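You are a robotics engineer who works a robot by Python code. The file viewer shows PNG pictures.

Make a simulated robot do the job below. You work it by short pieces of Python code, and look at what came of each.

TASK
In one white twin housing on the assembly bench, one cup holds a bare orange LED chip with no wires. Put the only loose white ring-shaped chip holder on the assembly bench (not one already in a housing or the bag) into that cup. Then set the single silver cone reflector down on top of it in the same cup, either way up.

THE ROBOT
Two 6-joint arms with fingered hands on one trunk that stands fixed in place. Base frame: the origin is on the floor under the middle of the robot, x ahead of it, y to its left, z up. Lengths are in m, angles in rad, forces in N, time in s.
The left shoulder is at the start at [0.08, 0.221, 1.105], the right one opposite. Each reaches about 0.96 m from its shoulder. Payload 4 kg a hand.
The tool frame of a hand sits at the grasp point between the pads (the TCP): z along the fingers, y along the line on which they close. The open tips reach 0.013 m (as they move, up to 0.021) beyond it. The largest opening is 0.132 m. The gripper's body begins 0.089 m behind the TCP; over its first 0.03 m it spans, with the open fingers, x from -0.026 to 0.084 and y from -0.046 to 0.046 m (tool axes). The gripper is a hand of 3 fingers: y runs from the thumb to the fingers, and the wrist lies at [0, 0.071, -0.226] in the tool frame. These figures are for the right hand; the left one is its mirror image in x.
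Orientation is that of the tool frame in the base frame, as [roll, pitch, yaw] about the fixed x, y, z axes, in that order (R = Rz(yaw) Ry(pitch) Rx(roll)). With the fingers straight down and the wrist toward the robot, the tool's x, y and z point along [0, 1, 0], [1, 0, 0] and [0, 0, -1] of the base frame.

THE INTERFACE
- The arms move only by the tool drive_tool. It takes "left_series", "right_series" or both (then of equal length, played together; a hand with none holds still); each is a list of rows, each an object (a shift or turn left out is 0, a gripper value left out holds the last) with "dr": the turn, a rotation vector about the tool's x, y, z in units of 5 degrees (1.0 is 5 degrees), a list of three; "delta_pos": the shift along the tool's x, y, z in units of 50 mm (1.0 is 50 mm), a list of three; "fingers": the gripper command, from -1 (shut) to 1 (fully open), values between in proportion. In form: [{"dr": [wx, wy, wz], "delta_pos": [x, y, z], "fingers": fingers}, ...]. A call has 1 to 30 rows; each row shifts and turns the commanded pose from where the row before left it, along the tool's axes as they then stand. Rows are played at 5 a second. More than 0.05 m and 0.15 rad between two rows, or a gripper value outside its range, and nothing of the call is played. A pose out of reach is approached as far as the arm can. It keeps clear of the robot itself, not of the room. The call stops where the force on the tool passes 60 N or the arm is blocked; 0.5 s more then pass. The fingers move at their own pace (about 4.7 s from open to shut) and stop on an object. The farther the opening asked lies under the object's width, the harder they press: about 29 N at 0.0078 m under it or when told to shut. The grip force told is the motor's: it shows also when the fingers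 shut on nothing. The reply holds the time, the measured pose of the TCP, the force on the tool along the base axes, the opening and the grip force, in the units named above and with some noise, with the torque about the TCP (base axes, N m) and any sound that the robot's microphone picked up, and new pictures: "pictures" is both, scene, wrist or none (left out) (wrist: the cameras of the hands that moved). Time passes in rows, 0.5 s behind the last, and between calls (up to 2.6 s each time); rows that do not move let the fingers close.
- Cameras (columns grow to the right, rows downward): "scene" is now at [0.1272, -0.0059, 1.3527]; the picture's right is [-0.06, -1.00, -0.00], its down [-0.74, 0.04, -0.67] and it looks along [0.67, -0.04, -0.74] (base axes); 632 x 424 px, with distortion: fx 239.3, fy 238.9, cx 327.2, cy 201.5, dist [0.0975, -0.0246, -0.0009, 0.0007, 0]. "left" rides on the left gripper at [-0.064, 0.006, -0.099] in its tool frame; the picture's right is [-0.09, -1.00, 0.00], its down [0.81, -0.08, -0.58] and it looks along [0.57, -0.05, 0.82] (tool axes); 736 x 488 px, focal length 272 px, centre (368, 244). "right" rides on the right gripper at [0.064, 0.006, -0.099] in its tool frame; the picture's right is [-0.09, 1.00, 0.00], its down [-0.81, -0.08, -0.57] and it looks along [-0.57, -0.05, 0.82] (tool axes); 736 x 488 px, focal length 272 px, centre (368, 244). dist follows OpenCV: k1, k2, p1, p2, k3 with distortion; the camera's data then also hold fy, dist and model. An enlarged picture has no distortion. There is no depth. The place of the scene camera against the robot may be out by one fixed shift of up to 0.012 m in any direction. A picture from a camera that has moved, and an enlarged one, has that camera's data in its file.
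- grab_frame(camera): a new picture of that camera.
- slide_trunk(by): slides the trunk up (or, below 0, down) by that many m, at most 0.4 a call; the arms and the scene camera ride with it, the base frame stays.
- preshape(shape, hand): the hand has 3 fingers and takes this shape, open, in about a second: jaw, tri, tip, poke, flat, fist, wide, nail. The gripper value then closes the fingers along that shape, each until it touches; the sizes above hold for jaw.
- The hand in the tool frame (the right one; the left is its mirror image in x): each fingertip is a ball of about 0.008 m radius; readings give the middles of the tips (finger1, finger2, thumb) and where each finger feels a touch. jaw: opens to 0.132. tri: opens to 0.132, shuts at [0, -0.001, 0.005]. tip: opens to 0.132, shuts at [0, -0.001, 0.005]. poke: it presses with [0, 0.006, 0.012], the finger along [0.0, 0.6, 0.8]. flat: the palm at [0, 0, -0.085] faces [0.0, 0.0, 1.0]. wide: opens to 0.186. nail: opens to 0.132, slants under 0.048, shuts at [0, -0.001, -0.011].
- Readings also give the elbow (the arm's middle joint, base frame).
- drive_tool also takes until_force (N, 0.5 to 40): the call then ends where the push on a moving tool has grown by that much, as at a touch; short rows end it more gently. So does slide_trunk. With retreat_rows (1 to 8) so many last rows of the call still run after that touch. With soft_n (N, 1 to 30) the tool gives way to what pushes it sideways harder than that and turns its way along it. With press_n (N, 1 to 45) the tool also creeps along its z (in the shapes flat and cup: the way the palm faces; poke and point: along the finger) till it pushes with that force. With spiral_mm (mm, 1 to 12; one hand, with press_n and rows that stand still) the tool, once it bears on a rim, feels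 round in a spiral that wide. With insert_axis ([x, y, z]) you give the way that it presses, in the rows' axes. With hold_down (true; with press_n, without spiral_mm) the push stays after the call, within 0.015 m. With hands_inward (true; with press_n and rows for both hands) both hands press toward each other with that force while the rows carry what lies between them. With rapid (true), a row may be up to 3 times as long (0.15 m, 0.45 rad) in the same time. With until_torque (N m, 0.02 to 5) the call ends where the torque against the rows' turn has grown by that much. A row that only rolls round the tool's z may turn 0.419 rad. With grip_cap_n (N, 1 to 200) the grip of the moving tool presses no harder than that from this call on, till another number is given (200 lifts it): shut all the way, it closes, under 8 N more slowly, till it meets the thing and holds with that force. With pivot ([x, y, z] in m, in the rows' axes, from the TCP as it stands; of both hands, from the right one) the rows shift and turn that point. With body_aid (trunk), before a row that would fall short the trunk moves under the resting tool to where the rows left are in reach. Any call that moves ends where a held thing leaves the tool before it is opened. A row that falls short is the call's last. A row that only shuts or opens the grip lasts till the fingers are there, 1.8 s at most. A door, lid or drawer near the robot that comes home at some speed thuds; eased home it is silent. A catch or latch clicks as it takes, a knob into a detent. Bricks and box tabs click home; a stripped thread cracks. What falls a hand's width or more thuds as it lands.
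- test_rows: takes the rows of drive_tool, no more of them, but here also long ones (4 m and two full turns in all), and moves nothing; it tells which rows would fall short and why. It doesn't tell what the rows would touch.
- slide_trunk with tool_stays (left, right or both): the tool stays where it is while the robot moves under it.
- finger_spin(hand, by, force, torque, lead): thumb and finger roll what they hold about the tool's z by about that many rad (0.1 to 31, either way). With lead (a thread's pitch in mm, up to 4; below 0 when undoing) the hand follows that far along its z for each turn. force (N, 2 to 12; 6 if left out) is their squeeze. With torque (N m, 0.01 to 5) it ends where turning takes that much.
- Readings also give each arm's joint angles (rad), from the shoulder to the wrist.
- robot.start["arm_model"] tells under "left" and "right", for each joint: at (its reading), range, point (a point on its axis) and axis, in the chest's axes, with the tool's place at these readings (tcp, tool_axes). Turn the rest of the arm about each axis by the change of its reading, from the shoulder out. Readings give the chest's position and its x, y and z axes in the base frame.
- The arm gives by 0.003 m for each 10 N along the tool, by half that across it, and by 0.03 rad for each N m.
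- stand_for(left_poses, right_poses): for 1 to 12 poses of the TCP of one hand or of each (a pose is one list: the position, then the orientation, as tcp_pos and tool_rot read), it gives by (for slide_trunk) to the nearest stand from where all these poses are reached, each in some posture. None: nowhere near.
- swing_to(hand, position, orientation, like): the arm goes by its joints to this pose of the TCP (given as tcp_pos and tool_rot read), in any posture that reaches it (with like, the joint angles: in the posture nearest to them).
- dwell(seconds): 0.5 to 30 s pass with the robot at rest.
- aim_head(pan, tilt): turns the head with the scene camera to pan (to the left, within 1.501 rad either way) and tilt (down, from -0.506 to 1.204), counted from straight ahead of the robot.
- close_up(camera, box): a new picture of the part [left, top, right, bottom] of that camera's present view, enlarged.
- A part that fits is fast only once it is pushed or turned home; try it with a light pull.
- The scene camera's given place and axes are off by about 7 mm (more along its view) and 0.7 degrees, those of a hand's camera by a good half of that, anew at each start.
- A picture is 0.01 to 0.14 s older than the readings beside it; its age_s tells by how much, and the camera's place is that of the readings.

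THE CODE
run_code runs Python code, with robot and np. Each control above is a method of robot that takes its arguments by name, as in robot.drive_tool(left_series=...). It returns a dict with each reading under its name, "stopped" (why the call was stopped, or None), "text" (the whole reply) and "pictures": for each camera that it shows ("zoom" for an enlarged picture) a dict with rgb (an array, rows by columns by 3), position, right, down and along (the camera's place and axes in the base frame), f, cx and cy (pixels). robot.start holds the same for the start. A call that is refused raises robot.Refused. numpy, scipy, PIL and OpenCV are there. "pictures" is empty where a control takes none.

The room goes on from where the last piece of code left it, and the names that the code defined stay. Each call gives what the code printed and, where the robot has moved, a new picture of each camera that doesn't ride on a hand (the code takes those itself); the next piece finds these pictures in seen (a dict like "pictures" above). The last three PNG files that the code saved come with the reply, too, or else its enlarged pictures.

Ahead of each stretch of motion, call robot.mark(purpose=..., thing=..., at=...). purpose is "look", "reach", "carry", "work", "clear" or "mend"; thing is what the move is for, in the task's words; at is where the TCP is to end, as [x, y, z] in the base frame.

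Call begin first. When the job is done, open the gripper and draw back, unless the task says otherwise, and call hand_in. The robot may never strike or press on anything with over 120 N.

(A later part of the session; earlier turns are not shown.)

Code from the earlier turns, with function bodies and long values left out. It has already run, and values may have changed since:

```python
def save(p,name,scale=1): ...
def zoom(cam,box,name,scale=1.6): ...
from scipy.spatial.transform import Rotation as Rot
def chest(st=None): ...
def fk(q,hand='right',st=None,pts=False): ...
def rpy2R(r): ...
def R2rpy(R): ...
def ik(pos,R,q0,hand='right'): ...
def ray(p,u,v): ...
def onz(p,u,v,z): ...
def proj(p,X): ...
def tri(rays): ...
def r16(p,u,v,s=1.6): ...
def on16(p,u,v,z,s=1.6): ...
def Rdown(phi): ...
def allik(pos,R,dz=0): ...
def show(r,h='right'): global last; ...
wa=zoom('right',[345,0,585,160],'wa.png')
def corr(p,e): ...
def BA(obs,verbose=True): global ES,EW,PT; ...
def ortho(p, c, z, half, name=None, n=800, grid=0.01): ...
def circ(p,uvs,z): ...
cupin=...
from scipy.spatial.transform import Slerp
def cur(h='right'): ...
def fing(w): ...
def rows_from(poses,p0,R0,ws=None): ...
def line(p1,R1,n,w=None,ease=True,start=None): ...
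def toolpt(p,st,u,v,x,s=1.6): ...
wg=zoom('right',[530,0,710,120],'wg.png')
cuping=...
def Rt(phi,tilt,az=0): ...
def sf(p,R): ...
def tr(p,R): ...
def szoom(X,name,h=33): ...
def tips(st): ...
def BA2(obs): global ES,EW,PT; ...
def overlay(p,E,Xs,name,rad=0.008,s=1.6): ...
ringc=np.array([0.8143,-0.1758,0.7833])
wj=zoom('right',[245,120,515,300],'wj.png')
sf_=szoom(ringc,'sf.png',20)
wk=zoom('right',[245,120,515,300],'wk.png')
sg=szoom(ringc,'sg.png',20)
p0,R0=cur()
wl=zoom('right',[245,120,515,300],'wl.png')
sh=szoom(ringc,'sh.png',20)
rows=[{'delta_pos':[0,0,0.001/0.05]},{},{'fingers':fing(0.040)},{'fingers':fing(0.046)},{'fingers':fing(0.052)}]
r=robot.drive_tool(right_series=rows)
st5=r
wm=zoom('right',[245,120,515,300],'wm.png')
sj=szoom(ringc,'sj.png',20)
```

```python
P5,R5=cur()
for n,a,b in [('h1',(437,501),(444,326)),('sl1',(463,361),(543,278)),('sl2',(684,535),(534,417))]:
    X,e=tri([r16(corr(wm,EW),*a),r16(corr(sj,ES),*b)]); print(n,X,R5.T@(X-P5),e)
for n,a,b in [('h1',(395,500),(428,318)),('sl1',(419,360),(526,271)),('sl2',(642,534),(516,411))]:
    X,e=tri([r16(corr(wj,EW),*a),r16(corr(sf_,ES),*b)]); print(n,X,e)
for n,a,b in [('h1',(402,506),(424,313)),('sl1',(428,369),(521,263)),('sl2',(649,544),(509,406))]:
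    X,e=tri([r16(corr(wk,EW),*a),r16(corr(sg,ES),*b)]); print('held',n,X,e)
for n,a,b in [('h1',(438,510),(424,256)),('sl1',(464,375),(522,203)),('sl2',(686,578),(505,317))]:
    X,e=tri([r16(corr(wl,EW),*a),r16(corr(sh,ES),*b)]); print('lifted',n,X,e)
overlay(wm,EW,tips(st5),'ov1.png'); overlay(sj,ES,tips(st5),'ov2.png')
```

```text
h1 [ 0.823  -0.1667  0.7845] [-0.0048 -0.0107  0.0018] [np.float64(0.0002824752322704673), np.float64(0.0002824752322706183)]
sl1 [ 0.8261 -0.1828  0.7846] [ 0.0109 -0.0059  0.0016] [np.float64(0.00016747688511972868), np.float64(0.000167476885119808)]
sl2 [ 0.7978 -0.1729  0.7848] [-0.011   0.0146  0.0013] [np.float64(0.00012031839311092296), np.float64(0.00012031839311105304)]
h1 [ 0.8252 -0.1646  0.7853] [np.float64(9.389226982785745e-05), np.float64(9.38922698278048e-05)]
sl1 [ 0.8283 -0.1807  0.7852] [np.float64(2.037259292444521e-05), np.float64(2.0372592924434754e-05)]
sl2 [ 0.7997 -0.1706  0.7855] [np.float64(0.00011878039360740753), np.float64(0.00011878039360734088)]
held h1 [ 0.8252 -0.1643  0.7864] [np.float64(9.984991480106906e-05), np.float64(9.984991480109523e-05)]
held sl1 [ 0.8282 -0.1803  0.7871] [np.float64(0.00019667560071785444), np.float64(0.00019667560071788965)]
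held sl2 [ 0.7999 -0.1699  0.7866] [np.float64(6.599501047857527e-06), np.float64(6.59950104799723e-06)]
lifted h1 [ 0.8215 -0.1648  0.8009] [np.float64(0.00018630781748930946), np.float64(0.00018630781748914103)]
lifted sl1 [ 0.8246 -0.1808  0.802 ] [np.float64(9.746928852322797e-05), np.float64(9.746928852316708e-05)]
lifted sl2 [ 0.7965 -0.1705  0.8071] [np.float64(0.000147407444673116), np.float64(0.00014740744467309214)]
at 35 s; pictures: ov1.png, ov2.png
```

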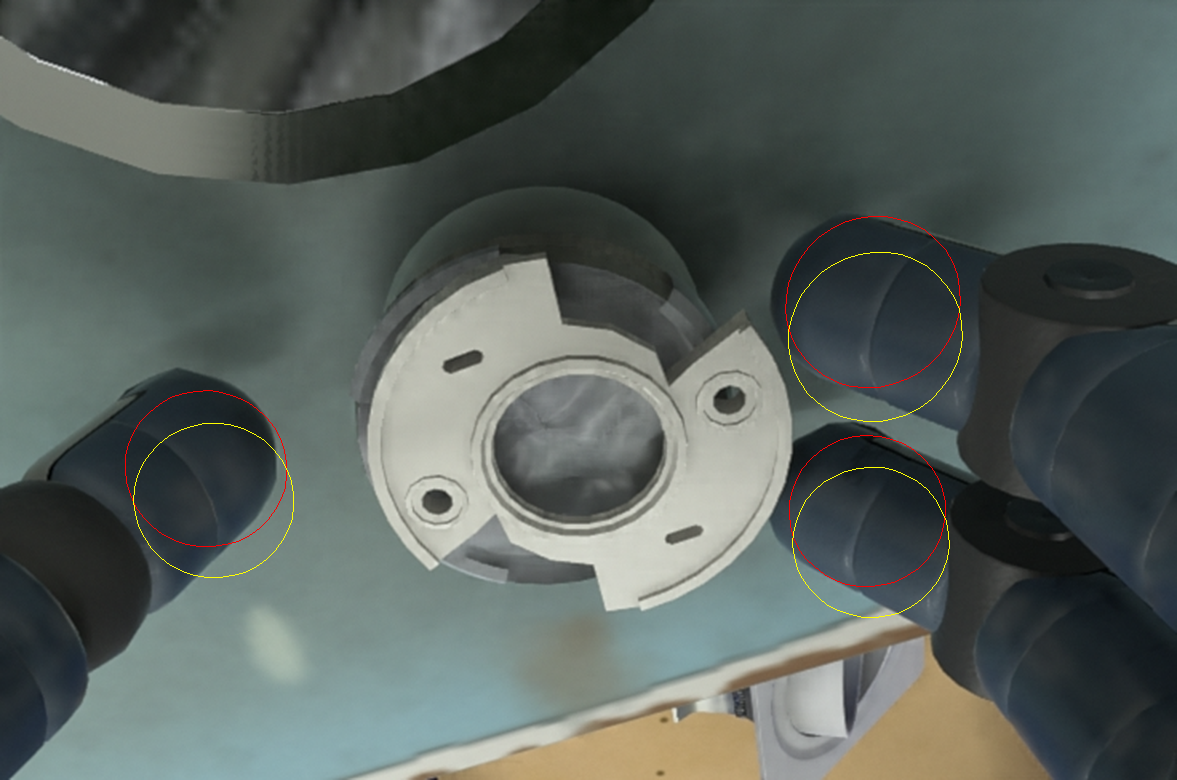

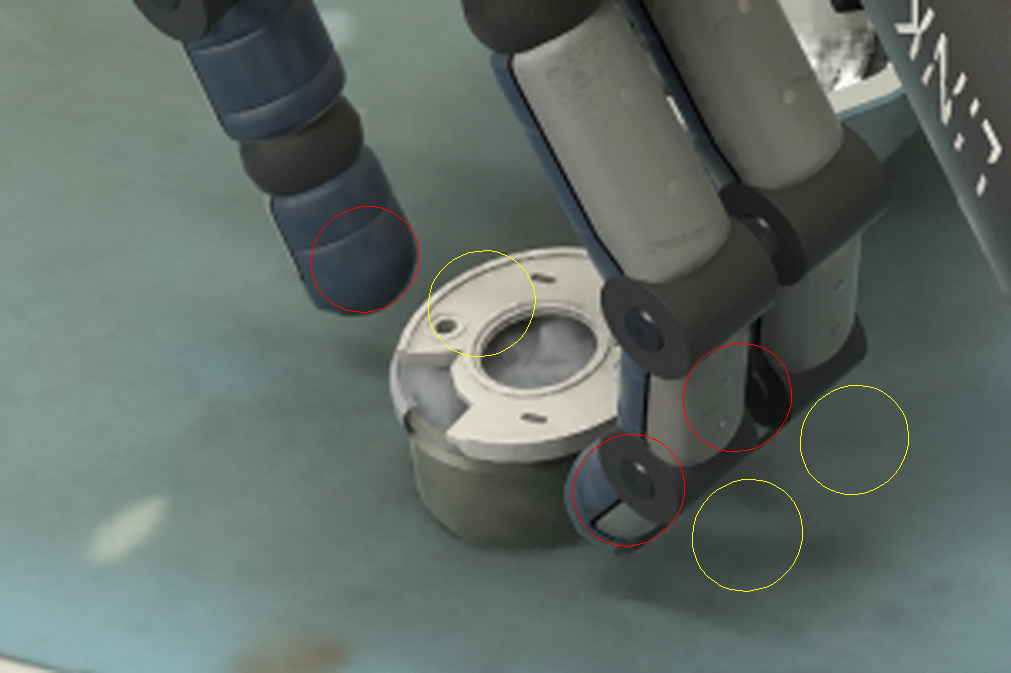

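```python
tgt=np.array([0.8156,-0.1759,0.7906])
robot.mark(purpose='mend',thing='white ring-shaped chip holder',at=tgt.tolist())
r=robot.drive_tool(right_series=line(tgt,None,2)); show(r)
if abs(r['right_tcp_pos'][2]-tgt[2])<0.0008:
    r=robot.drive_tool(right_series=[{'fingers':-1}]*4,grip_cap_n=4); show(r); print(tips(r))
wn=zoom('right',[245,120,515,300],'wn.png'); sk=szoom(ringc,'sk.png',20)
```

```text
t 35.8 stopped None
   tcp_pos [0.816, -0.1758, 0.7899]
   tool_rot [-3.138, -0.002, -1.086]
   force [-0.1, -0.2, -0.1]
   torque [0.04, -0.02, 0.02]
   width 0.0522
   gripper_force 0.0
   fingertips [[0.0117, 0.0332, 0.0053], [-0.0118, 0.0342, 0.0044], [0.0, -0.0337, 0.0041]]
   joint angles [-0.017, 0.946, 0.0, 0.855, -2.822, 1.169, -0.497]
   ["right joints allow a turn about the tool's z of: [0.0, -0.698]"]
t 37.6 stopped None
   tcp_pos [0.8161, -0.1753, 0.7903]
   tool_rot [-3.136, -0.002, -1.086]
   force [-0.5, -0.2, -0.1]
   torque [0.02, 0.01, 0.0]
   width 0.0357
   gripper_force 3.8
   fingertips [[0.0116, 0.0251, 0.005], [-0.0118, 0.0256, 0.0054], [-0.0001, -0.0253, 0.0037]]
   joint angles [-0.017, 0.942, 0.0, 0.864, -2.822, 1.173, -0.496]
   ['right_mean force: [0.04, 0.13, 0.0]', 'right_touch: [[0.0077, 0.0205, 0.005], [-0.0084, 0.0194, 0.0058], [0.0003, -0.0199, 0.0046]]', "right joints allow a turn about the tool's z of: [0.0, -0.698]"]
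[[ 0.7993 -0.1973  0.7852]
 [ 0.788  -0.1768  0.7847]
 [ 0.8385 -0.1634  0.7867]]
at 38 s; pictures: scene, wn.png, sk.png
```

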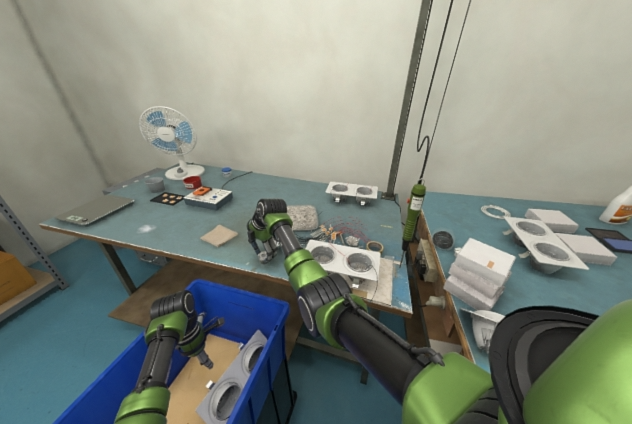

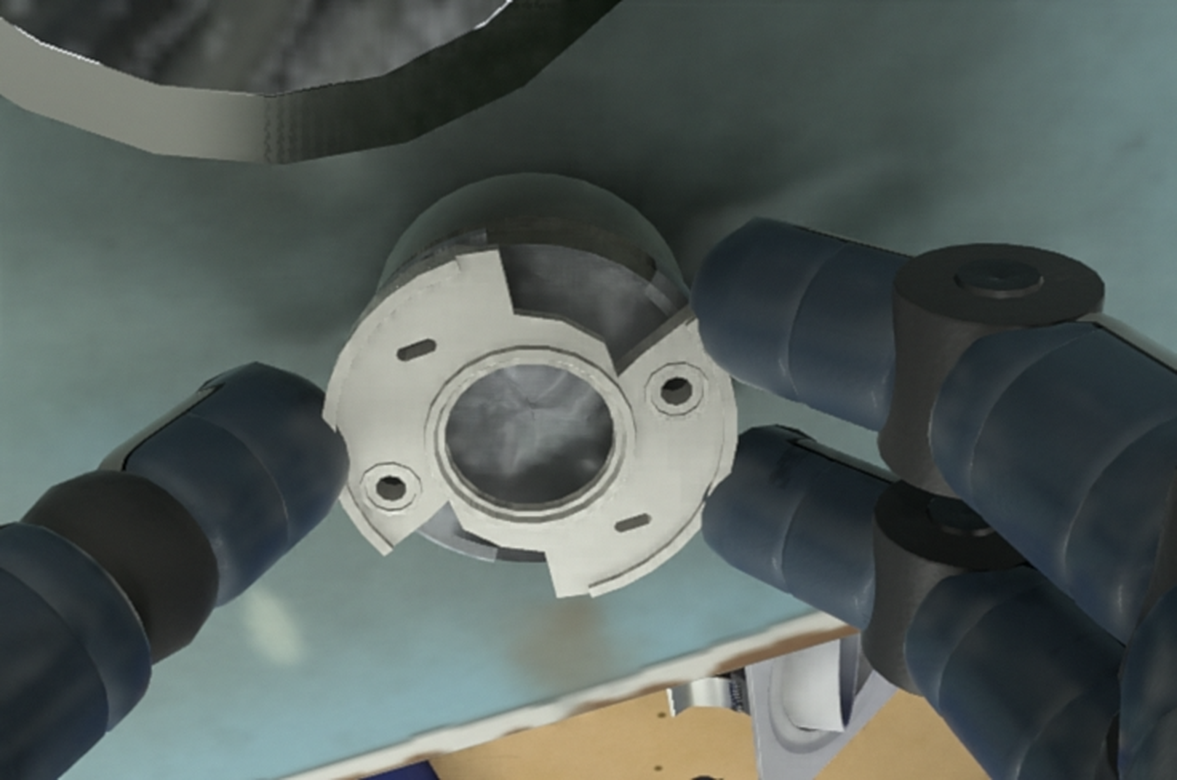

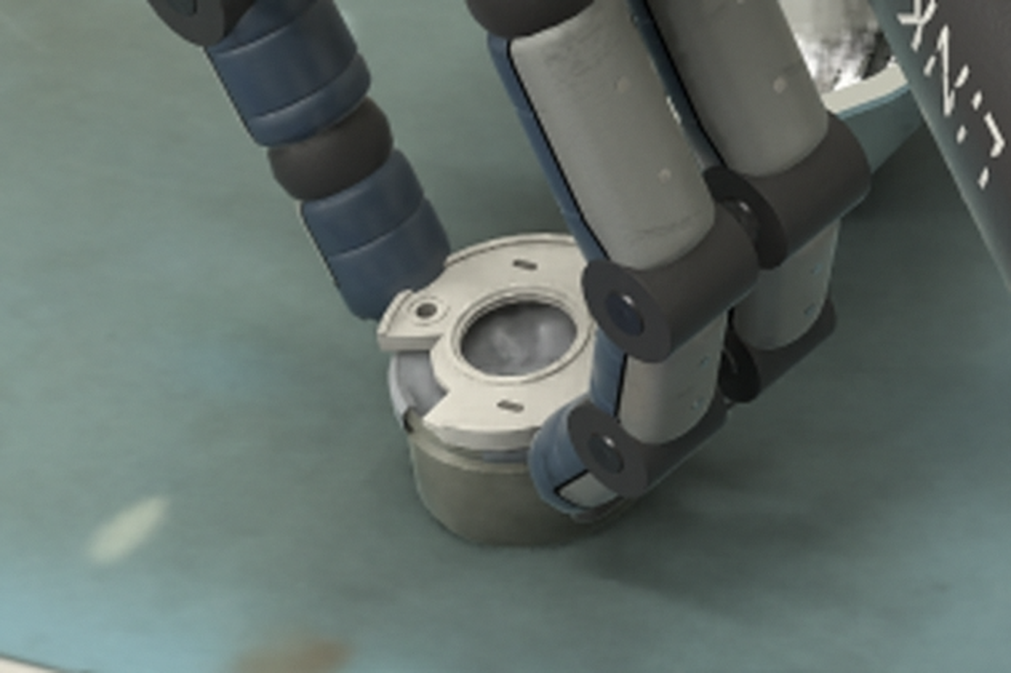

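```python
p0,R0=cur()
robot.mark(purpose='carry',thing='white ring-shaped chip holder',at=[0.665,-0.345,0.84])
r=robot.drive_tool(right_series=line(p0+[0,0,0.010],None,2)); show(r)
wo=zoom('right',[245,120,515,300],'wo.png'); sl_=szoom(ringc,'sl.png',20)
```

```text
t 38.4 stopped None
   tcp_pos [0.8152, -0.1771, 0.8004]
   tool_rot [-3.138, -0.002, -1.086]
   force [-0.6, 0.2, 0.2]
   torque [-0.01, 0.04, 0.05]
   width 0.0357
   gripper_force 4.2
   fingertips [[0.0116, 0.0251, 0.005], [-0.0118, 0.0256, 0.0054], [-0.0001, -0.0253, 0.0037]]
   joint angles [-0.016, 0.951, 0.0, 0.876, -2.824, 1.194, -0.49]
   ['right_touch: [[0.0085, 0.0194, 0.0049], [-0.0092, 0.02, 0.0046], [0.0002, -0.0191, 0.0041]]', "right joints allow a turn about the tool's z of: [0.0, -0.698]"]
at 38 s; pictures: scene, wo.png, sl.png
```

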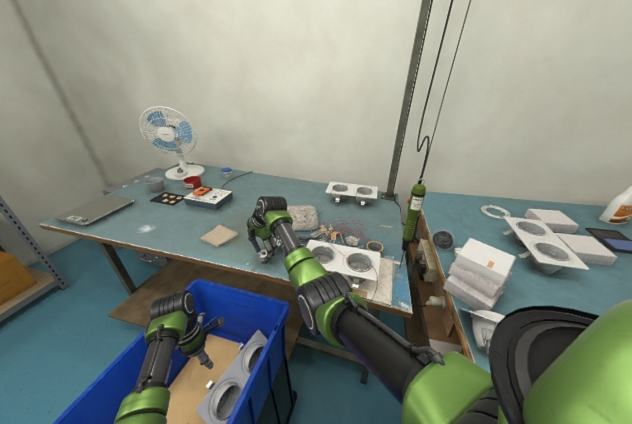

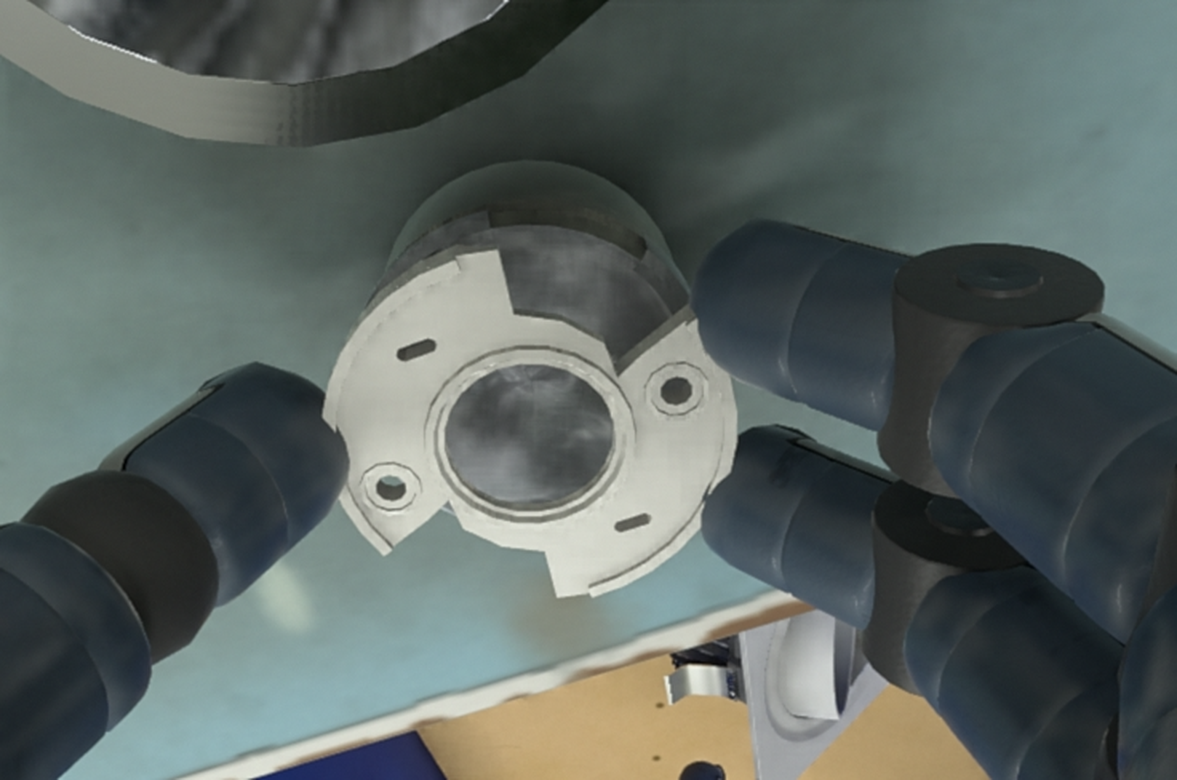

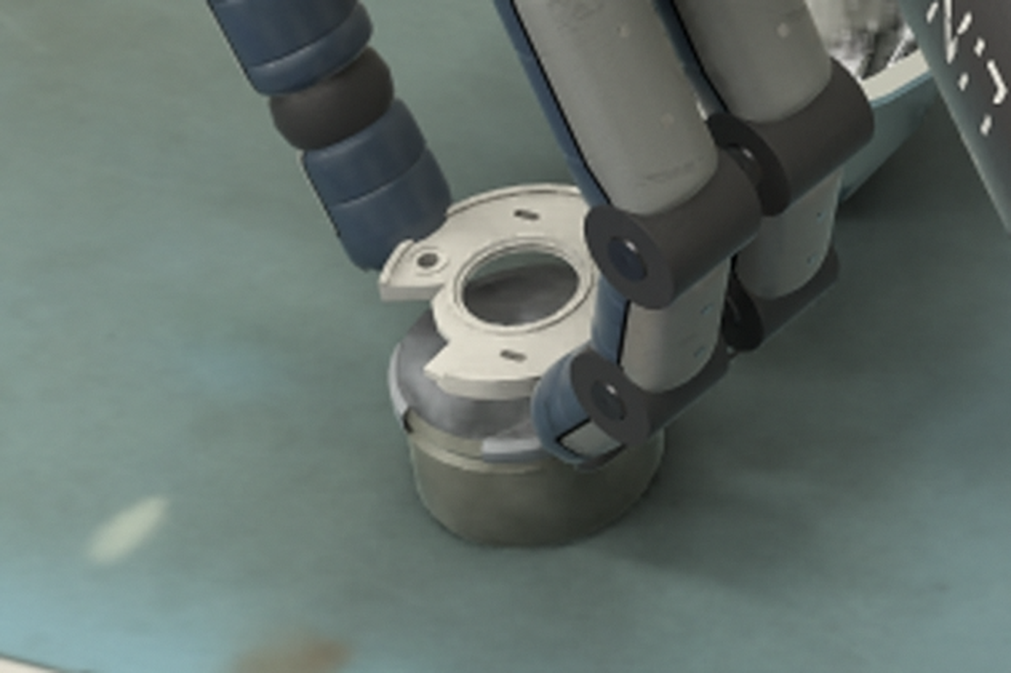

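```python
sm=szoom([0.63,-0.39,0.83],'sm.png',48)
sn=szoom([0.665,-0.345,0.83],'sn.png',22)
wac=corr(wa,EW);wgc=corr(wg,EW)
for z in (0.836,0.84,0.844): print(z,circ(wac,cupin,z),circ(wgc,cuping,z))
for z in (0.78,0.785): print(on16(wac,468,396,z))
```

```text
0.836 (array([ 0.6639, -0.3451,  0.0419]), np.float64(0.0006488171458990458)) (array([ 0.6623, -0.346 ,  0.042 ]), np.float64(0.0004355443709203252))
0.84 (array([ 0.6651, -0.3449,  0.0412]), np.float64(0.0006382035151347651)) (array([ 0.665 , -0.3442,  0.0413]), np.float64(0.00042854241474797605))
0.844 (array([ 0.6663, -0.3447,  0.0406]), np.float64(0.0006275898845422775)) (array([ 0.6676, -0.3424,  0.0406]), np.float64(0.0004215404585282828))
[ 0.6647 -0.3451  0.78  ]
[ 0.6659 -0.3449  0.785 ]
at 38 s; pictures: sm.png, sn.png
```

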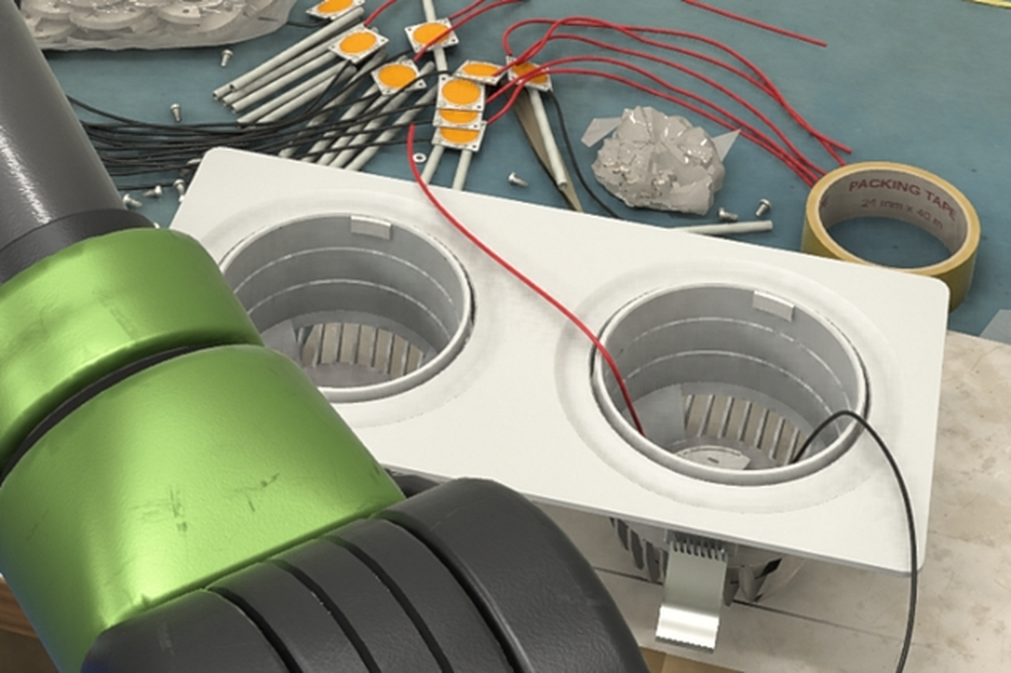

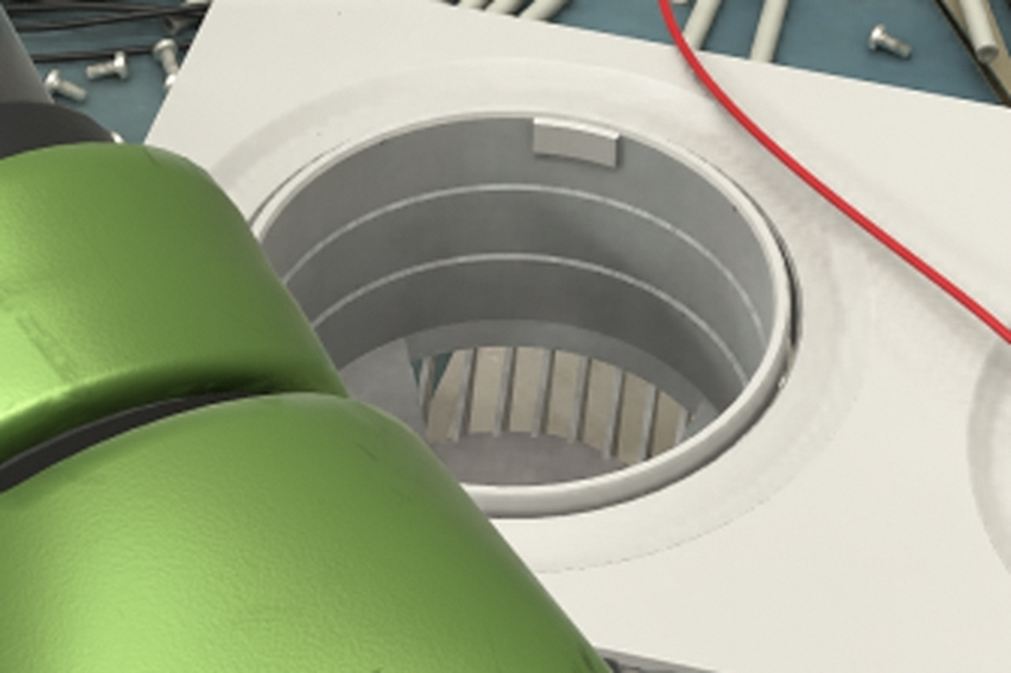

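```python
def bez(pts,n,R1=None,w=None):
    p0,R0=cur(); P=[p0]+[np.array(p,float) for p in pts]
    if R1 is None:R1=R0
    sl=Slerp([0,1],Rot.from_matrix([R0,R1])); poses=[]
    for i in range(1,n+1):
        s=i/n; s=0.4*s+0.6*s*s*(3-2*s); Q=list(P)
        while len(Q)>1: Q=[a+(b-a)*s for a,b in zip(Q[:-1],Q[1:])]
        poses.append((Q[0],sl(min(s,1)).as_matrix()))
    return rows_from(poses,p0,R0,[w]*n),poses
cupc=np.array([0.665,-0.3447])
p0,R0=cur(); tgt=np.r_[cupc+[0.001,0.0006],0.872]
rows,poses=bez([[p0[0]-0.01,p0[1],0.92],[0.69,-0.32,0.92],tgt],16,Rdown(207.5))
print(np.array([p for p,R in poses])); print(robot.test_rows(right_series=rows)['text'])
robot.mark(purpose='carry',thing='white ring-shaped chip holder',at=tgt.tolist())
r=robot.drive_tool(right_series=rows); show(r); st6=r
wp=zoom('right',[200,80,530,300],'wp.png'); so=szoom([0.665,-0.345,0.85],'so.png',30)
W5=robot.grab_frame(camera='right')['pictures']['right']; save(W5,'w5.png',1.6)
```

```text
[[ 0.8139 -0.1775  0.8114]
 [ 0.8112 -0.1794  0.8256]
 [ 0.8064 -0.1838  0.8412]
 [ 0.799  -0.1913  0.857 ]
 [ 0.7889 -0.2022  0.8715]
 [ 0.7763 -0.2163  0.8837]
 [ 0.7617 -0.2331  0.893 ]
 [ 0.7459 -0.2516  0.8991]
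 [ 0.7298 -0.2705  0.9018]
 [ 0.7144 -0.2886  0.9015]
 [ 0.7005 -0.305   0.8987]
 [ 0.6888 -0.3186  0.894 ]
 [ 0.6796 -0.3292  0.8882]
 [ 0.6729 -0.3367  0.8821]
 [ 0.6686 -0.3415  0.8764]
 [ 0.666  -0.3441  0.872 ]]
every row is in reach
right fingertips at the last pose, as now bent (base frame): [[0.649, -0.366, 0.868], [0.637, -0.345, 0.868], [0.689, -0.332, 0.868]]
t 42.0 stopped None
   tcp_pos [0.6648, -0.3443, 0.8744]
   tool_rot [3.137, -0.001, -1.095]
   force [-0.6, -0.4, -0.6]
   torque [0.02, 0.0, 0.0]
   width 0.0357
   gripper_force 3.9
   fingertips [[0.0116, 0.0251, 0.005], [-0.0118, 0.0256, 0.0054], [-0.0001, -0.0253, 0.0037]]
   joint angles [0.29, 0.679, 0.0, 1.642, -2.674, 1.754, -0.545]
   ['right_touch: [[0.0083, 0.0201, 0.0051], [-0.0081, 0.0205, 0.0053], [0.0, -0.0192, 0.0042]]', "right joints allow a turn about the tool's z of: [0.175, -0.698]"]
at 42 s; pictures: scene, wp.png, so.png, w5.png
```

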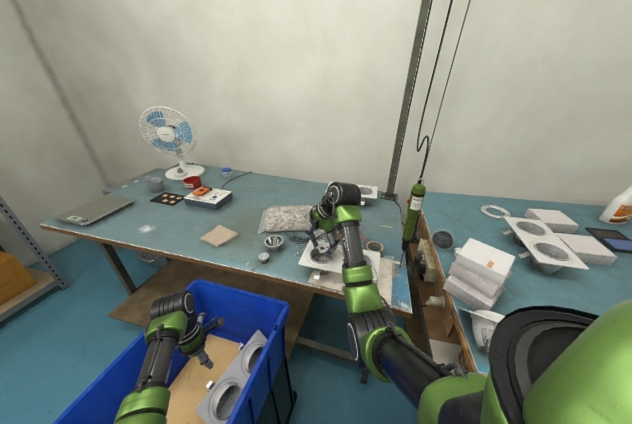

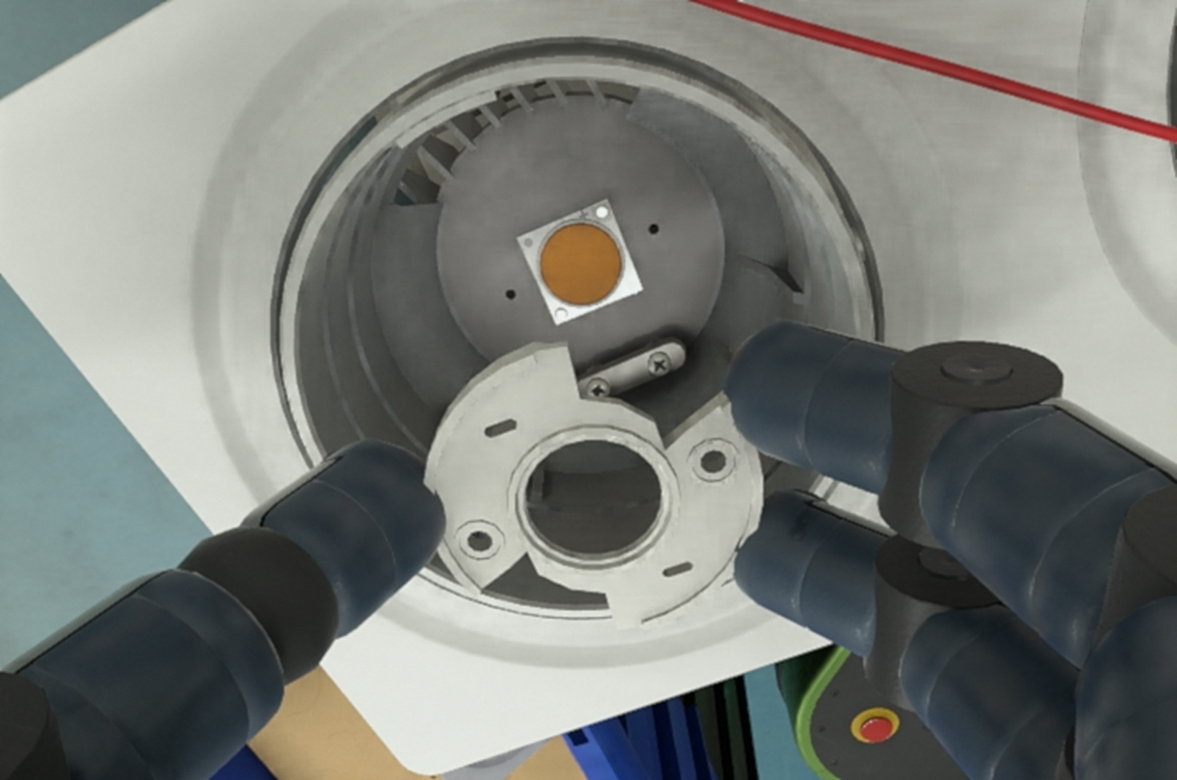

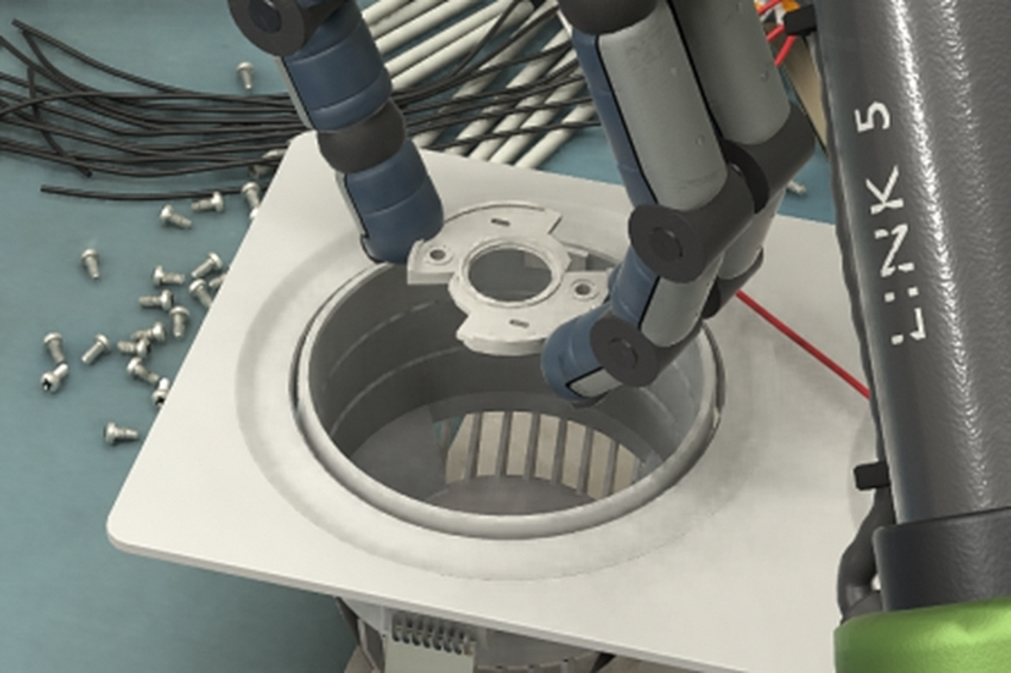

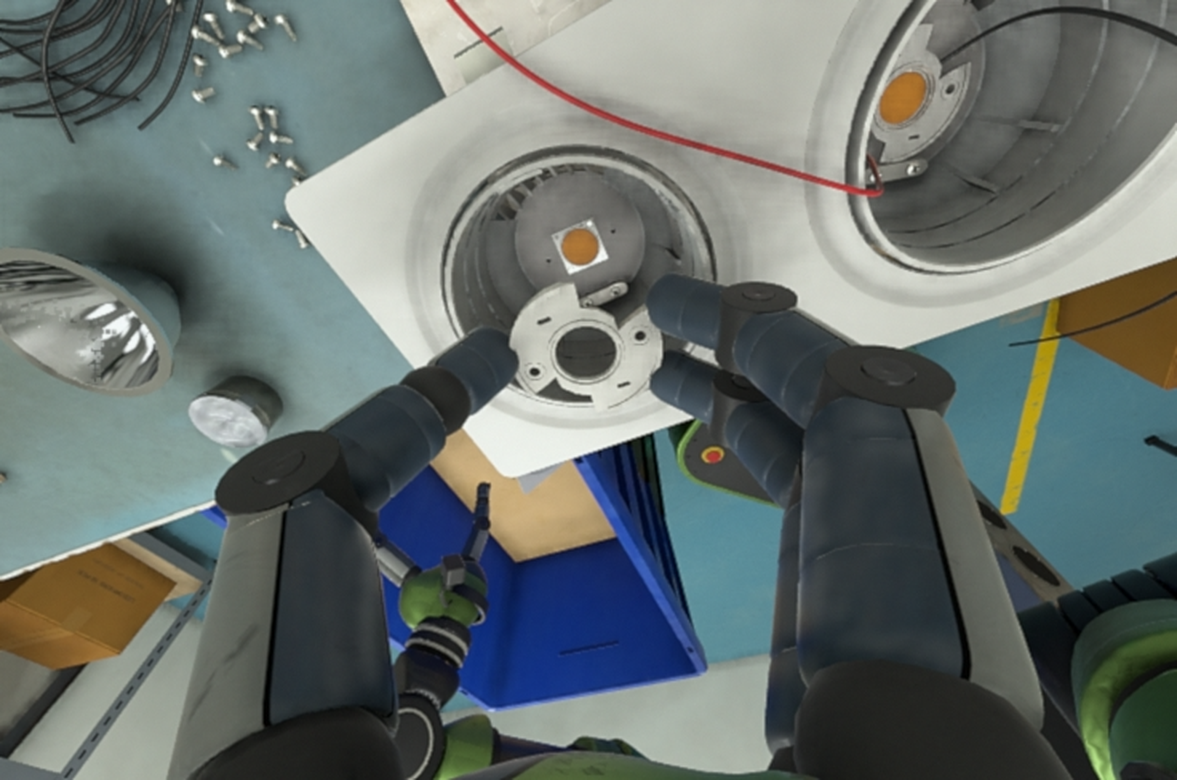

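```python
wpc=corr(wp,EW); soc=corr(so,ES); P6,R6=cur()
for n,a,b in [('chip',(581,263),(468,396)),('holeA',(510,294),(387,426)),('holeB',(653,228),(547,367)),('screw',(658,363),(530,517))]:
    print(n,tri([r16(wpc,*a),r16(wac,*b)]))
Xs=[]
for n,a,b in [('h1',(479,540),(437,255)),('h2',(713,460),(583,289)),('sl1',(500,428),(500,221)),('sl2',(677,569),(519,324))]:
    X,e=tri([r16(wpc,*a),r16(soc,*b)]); print(n,X,R6.T@(X-P6),e); Xs.append(X)
print('ring in tool',R6.T@(np.mean(Xs,0)-P6))
rimp=[(295,330),(305,255),(345,190),(390,148),(570,78),(660,92),(745,135),(810,205),(845,290),(305,410),(325,455),(540,607),(600,607)]
rims=[(308,385),(322,335),(365,283),(335,445),(400,495),(500,516),(590,503),(660,465),(700,410),(703,365)]
for z in (0.836,0.839,0.842): print(z,circ(wpc,rimp,z),circ(soc,rims,z))
for n,u,v,x in [('dip',977,368,0.021),('thball',262,590,0)]: print(n,toolpt(wp,st6,u,v,x))
for n,u,v,x in [('pip',888,370,0.022),('thj',280,467,0.010)]: print(n,toolpt(W5,st6,u,v,x))
def toolpt_s(p,u,v,x):
    o,d=r16(p,u,v); o=R6.T@(o-P6); d=R6.T@d; return o+d*(x-o[0])/d[0]
print(toolpt_s(soc,622,354,-0.021),toolpt_s(soc,662,246,-0.022),toolpt_s(soc,265,15,-0.01),toolpt_s(soc,362,128,0))
```

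```text
chip (array([ 0.6665, -0.3453,  0.7839]), [np.float64(0.0009400808433746703), np.float64(0.0009400808433746744)])
holeA (array([ 0.6773, -0.3339,  0.7828]), [np.float64(0.0010182940343425508), np.float64(0.001018294034342645)])
holeB (array([ 0.6558, -0.3564,  0.7825]), [np.float64(0.0010527797429324309), np.float64(0.0010527797429325406)])
screw (array([ 0.645 , -0.3341,  0.7897]), [np.float64(0.001273005921385696), np.float64(0.0012730059213858019)])
h1 [ 0.6761 -0.3334  0.8705] [-0.0045 -0.0151  0.0038] [np.float64(8.55051787907707e-05), np.float64(8.55051787907808e-05)]
h2 [ 0.6534 -0.3549  0.8705] [0.0042 0.0149 0.004 ] [np.float64(2.2074068862804387e-05), np.float64(2.2074068862681107e-05)]
sl1 [ 0.6788 -0.3494  0.8709] [ 0.0109 -0.0101  0.0035] [np.float64(0.00015529179425709862), np.float64(0.00015529179425706867)]
sl2 [ 0.6507 -0.3387  0.8704] [-0.0115  0.01    0.0041] [np.float64(1.8335502732076078e-05), np.float64(1.8335502732069312e-05)]
ring in tool [-0.0002 -0.0001  0.0038]
0.836 (array([ 0.6669, -0.3429,  0.0423]), np.float64(0.0006020560375399053)) (array([ 0.6713, -0.3474,  0.0411]), np.float64(0.0006097416123301766))
0.839 (array([ 0.6673, -0.3442,  0.0413]), np.float64(0.0005889500722967567)) (array([ 0.6685, -0.3459,  0.0409]), np.float64(0.000606685349364193))
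0.842 (array([ 0.6678, -0.3455,  0.0404]), np.float64(0.000575844107142294)) (array([ 0.6658, -0.3444,  0.0406]), np.float64(0.0006036290863570618))
dip [ 0.021   0.0387 -0.0128]
thball [-0.     -0.0378 -0.0102]
pip [ 0.022   0.0472 -0.0451]
thj [ 0.01   -0.0538 -0.0438]
[-0.021   0.0405 -0.0116] [-0.022   0.0494 -0.0443] [-0.01   -0.0536 -0.0444] [ 0.     -0.0372 -0.0159]
at 42 s; pictures: none, as the robot has not moved
```

```python
tgt=np.array([0.6682,-0.3453,0.8455])
robot.mark(purpose='carry',thing='white ring-shaped chip holder',at=tgt.tolist())
r=robot.drive_tool(right_series=line(tgt,Rdown(208.5),6),until_force=2.5); show(r)
wq=zoom('right',[200,80,530,300],'wq.png'); sp=szoom([0.665,-0.345,0.85],'sp.png',30)
```

```text
t 43.9 stopped None
   tcp_pos [0.669, -0.3445, 0.8451]
   tool_rot [-3.136, 0.003, -1.072]
   force [-1.4, -0.5, 1.5]
   torque [0.03, -0.03, 0.02]
   width 0.0354
   gripper_force 3.9
   fingertips [[0.0116, 0.0251, 0.005], [-0.0118, 0.0256, 0.0054], [-0.0001, -0.0253, 0.0037]]
   joint angles [0.293, 0.641, 0.0, 1.604, -2.655, 1.689, -0.597]
   ['right_touch: [[0.0085, 0.0198, 0.0051], [-0.0082, 0.02, 0.0053], [0.0, -0.0264, 0.0023]]', "right joints allow a turn about the tool's z of: [0.175, -0.698]"]
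at 44 s; pictures: scene, wq.png, sp.png
```

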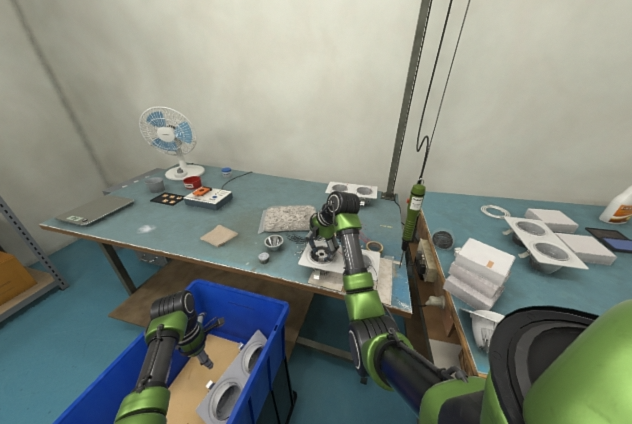

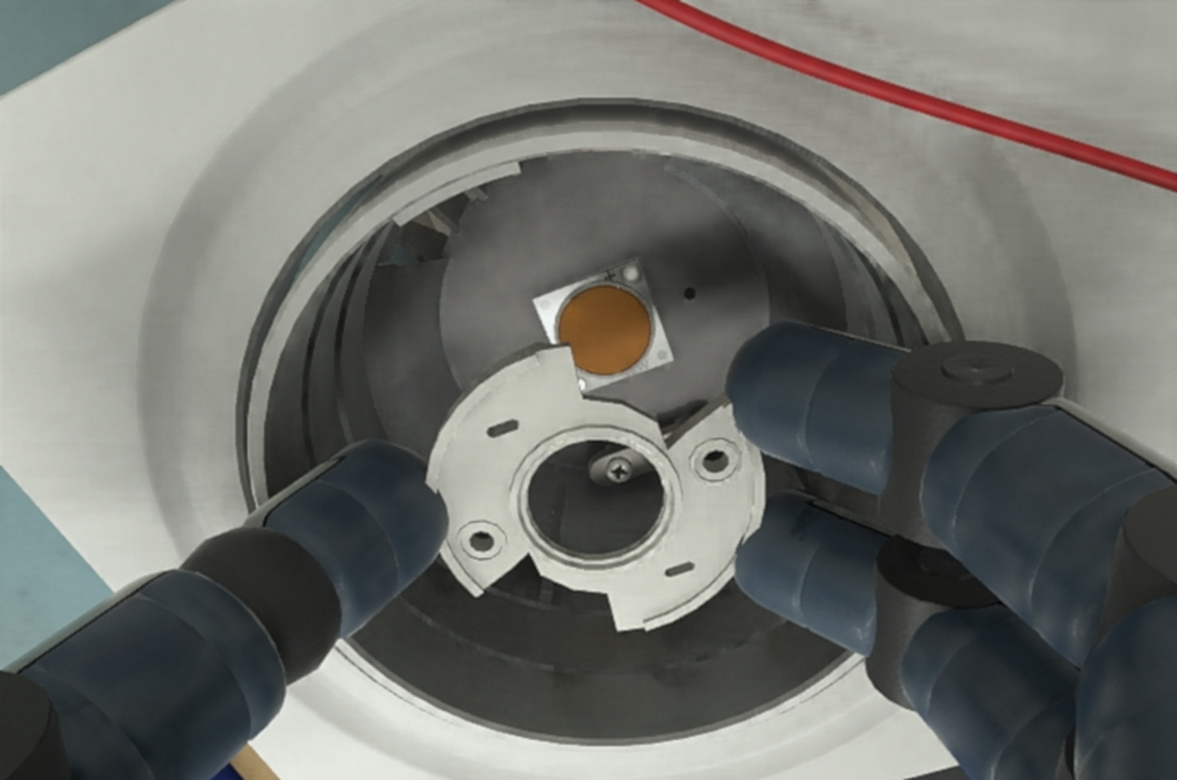

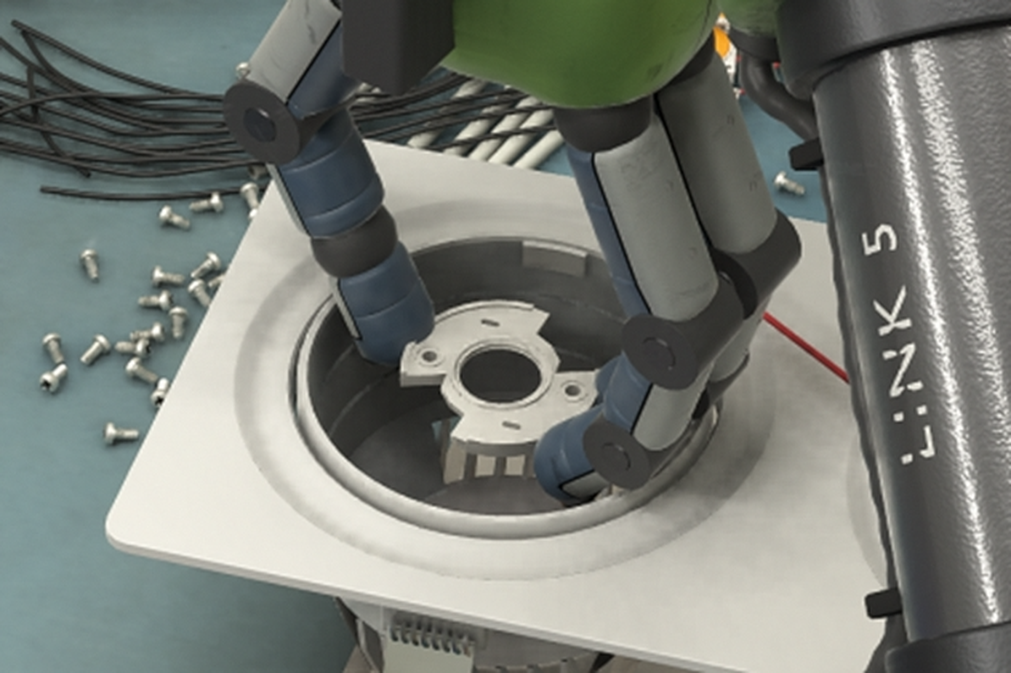

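```python
tgt=np.array([0.6672,-0.3455,0.8490])
robot.mark(purpose='carry',thing='white ring-shaped chip holder',at=tgt.tolist())
r=robot.drive_tool(right_series=line(tgt,Rdown(208.5),2)+[{},{}]); show(r)
P7,R7=cur()
wr=zoom('right',[200,80,530,300],'wr.png')
```

```text
t 44.8 stopped None
   tcp_pos [0.6682, -0.3448, 0.8467]
   tool_rot [3.141, -0.002, -1.069]
   force [0.0, 0.8, 0.2]
   torque [0.0, -0.01, -0.02]
   width 0.0353
   gripper_force 4.4
   fingertips [[0.0116, 0.0251, 0.005], [-0.0114, 0.0258, 0.0049], [-0.0003, -0.0277, 0.0042]]
   joint angles [0.293, 0.646, 0.0, 1.611, -2.662, 1.703, -0.593]
   ['right_mean force: [-0.1, 0.16, -0.11]', 'right_touch: [[0.0083, 0.0192, 0.0042], [-0.0089, 0.0192, 0.0052], [-0.0007, -0.0199, 0.0042]]', "right joints allow a turn about the tool's z of: [0.175, -0.698]"]
at 45 s; pictures: scene, wr.png
```

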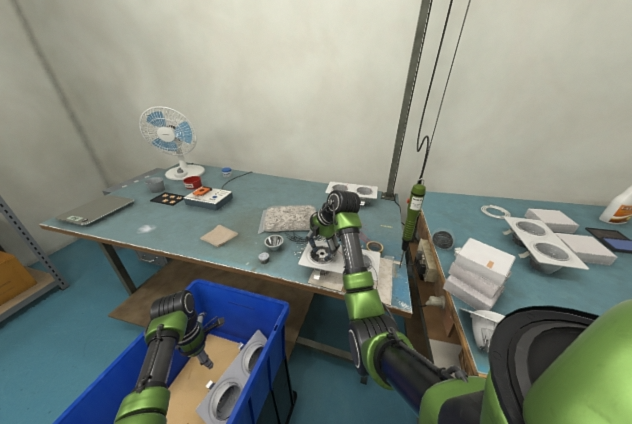

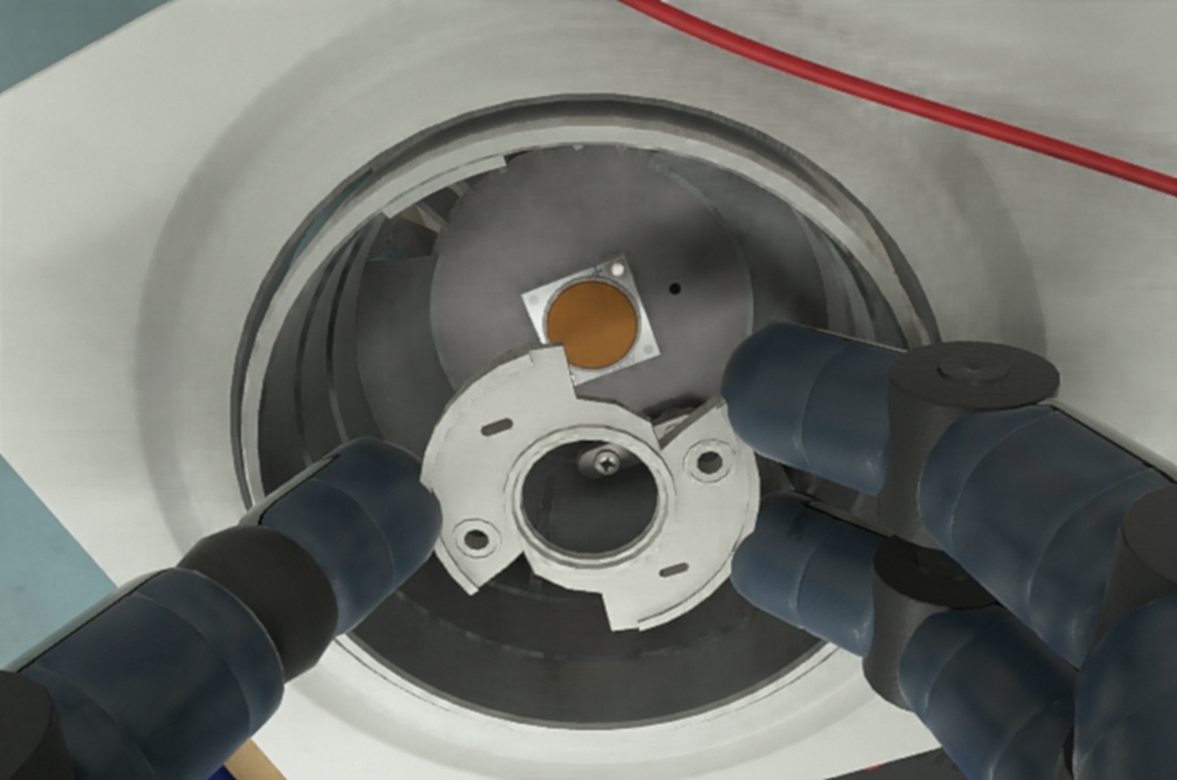

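```python
robot.mark(purpose='clear',thing='white ring-shaped chip holder',at=[0.6672,-0.3458,0.849])
rows=[{'delta_pos':[0.0005/0.05,0.0015/0.05,-0.0022/0.05]},{},{},{'fingers':fing(0.043)},{}]
r=robot.drive_tool(right_series=rows); show(r)
ws=zoom('right',[200,80,530,300],'ws.png'); sq=szoom([0.665,-0.345,0.85],'sq.png',30)
```

```text
t 46.5 stopped None
   tcp_pos [0.6665, -0.3466, 0.85]
   tool_rot [3.141, -0.002, -1.069]
   force [0.0, 1.1, 0.0]
   torque [-0.02, 0.02, -0.02]
   width 0.042
   gripper_force 0.1
   fingertips [[0.0119, 0.0295, 0.0044], [-0.0115, 0.0293, 0.0051], [0.0005, -0.0298, 0.0039]]
   joint angles [0.295, 0.648, 0.0, 1.616, -2.66, 1.71, -0.592]
   ['right_mean force: [-0.21, -0.1, 0.23]', 'right_touch: [[0.0162, 0.0358, 0.0103], -, -]', "right joints allow a turn about the tool's z of: [0.175, -0.698]"]
at 47 s; pictures: scene, ws.png, sq.png
```

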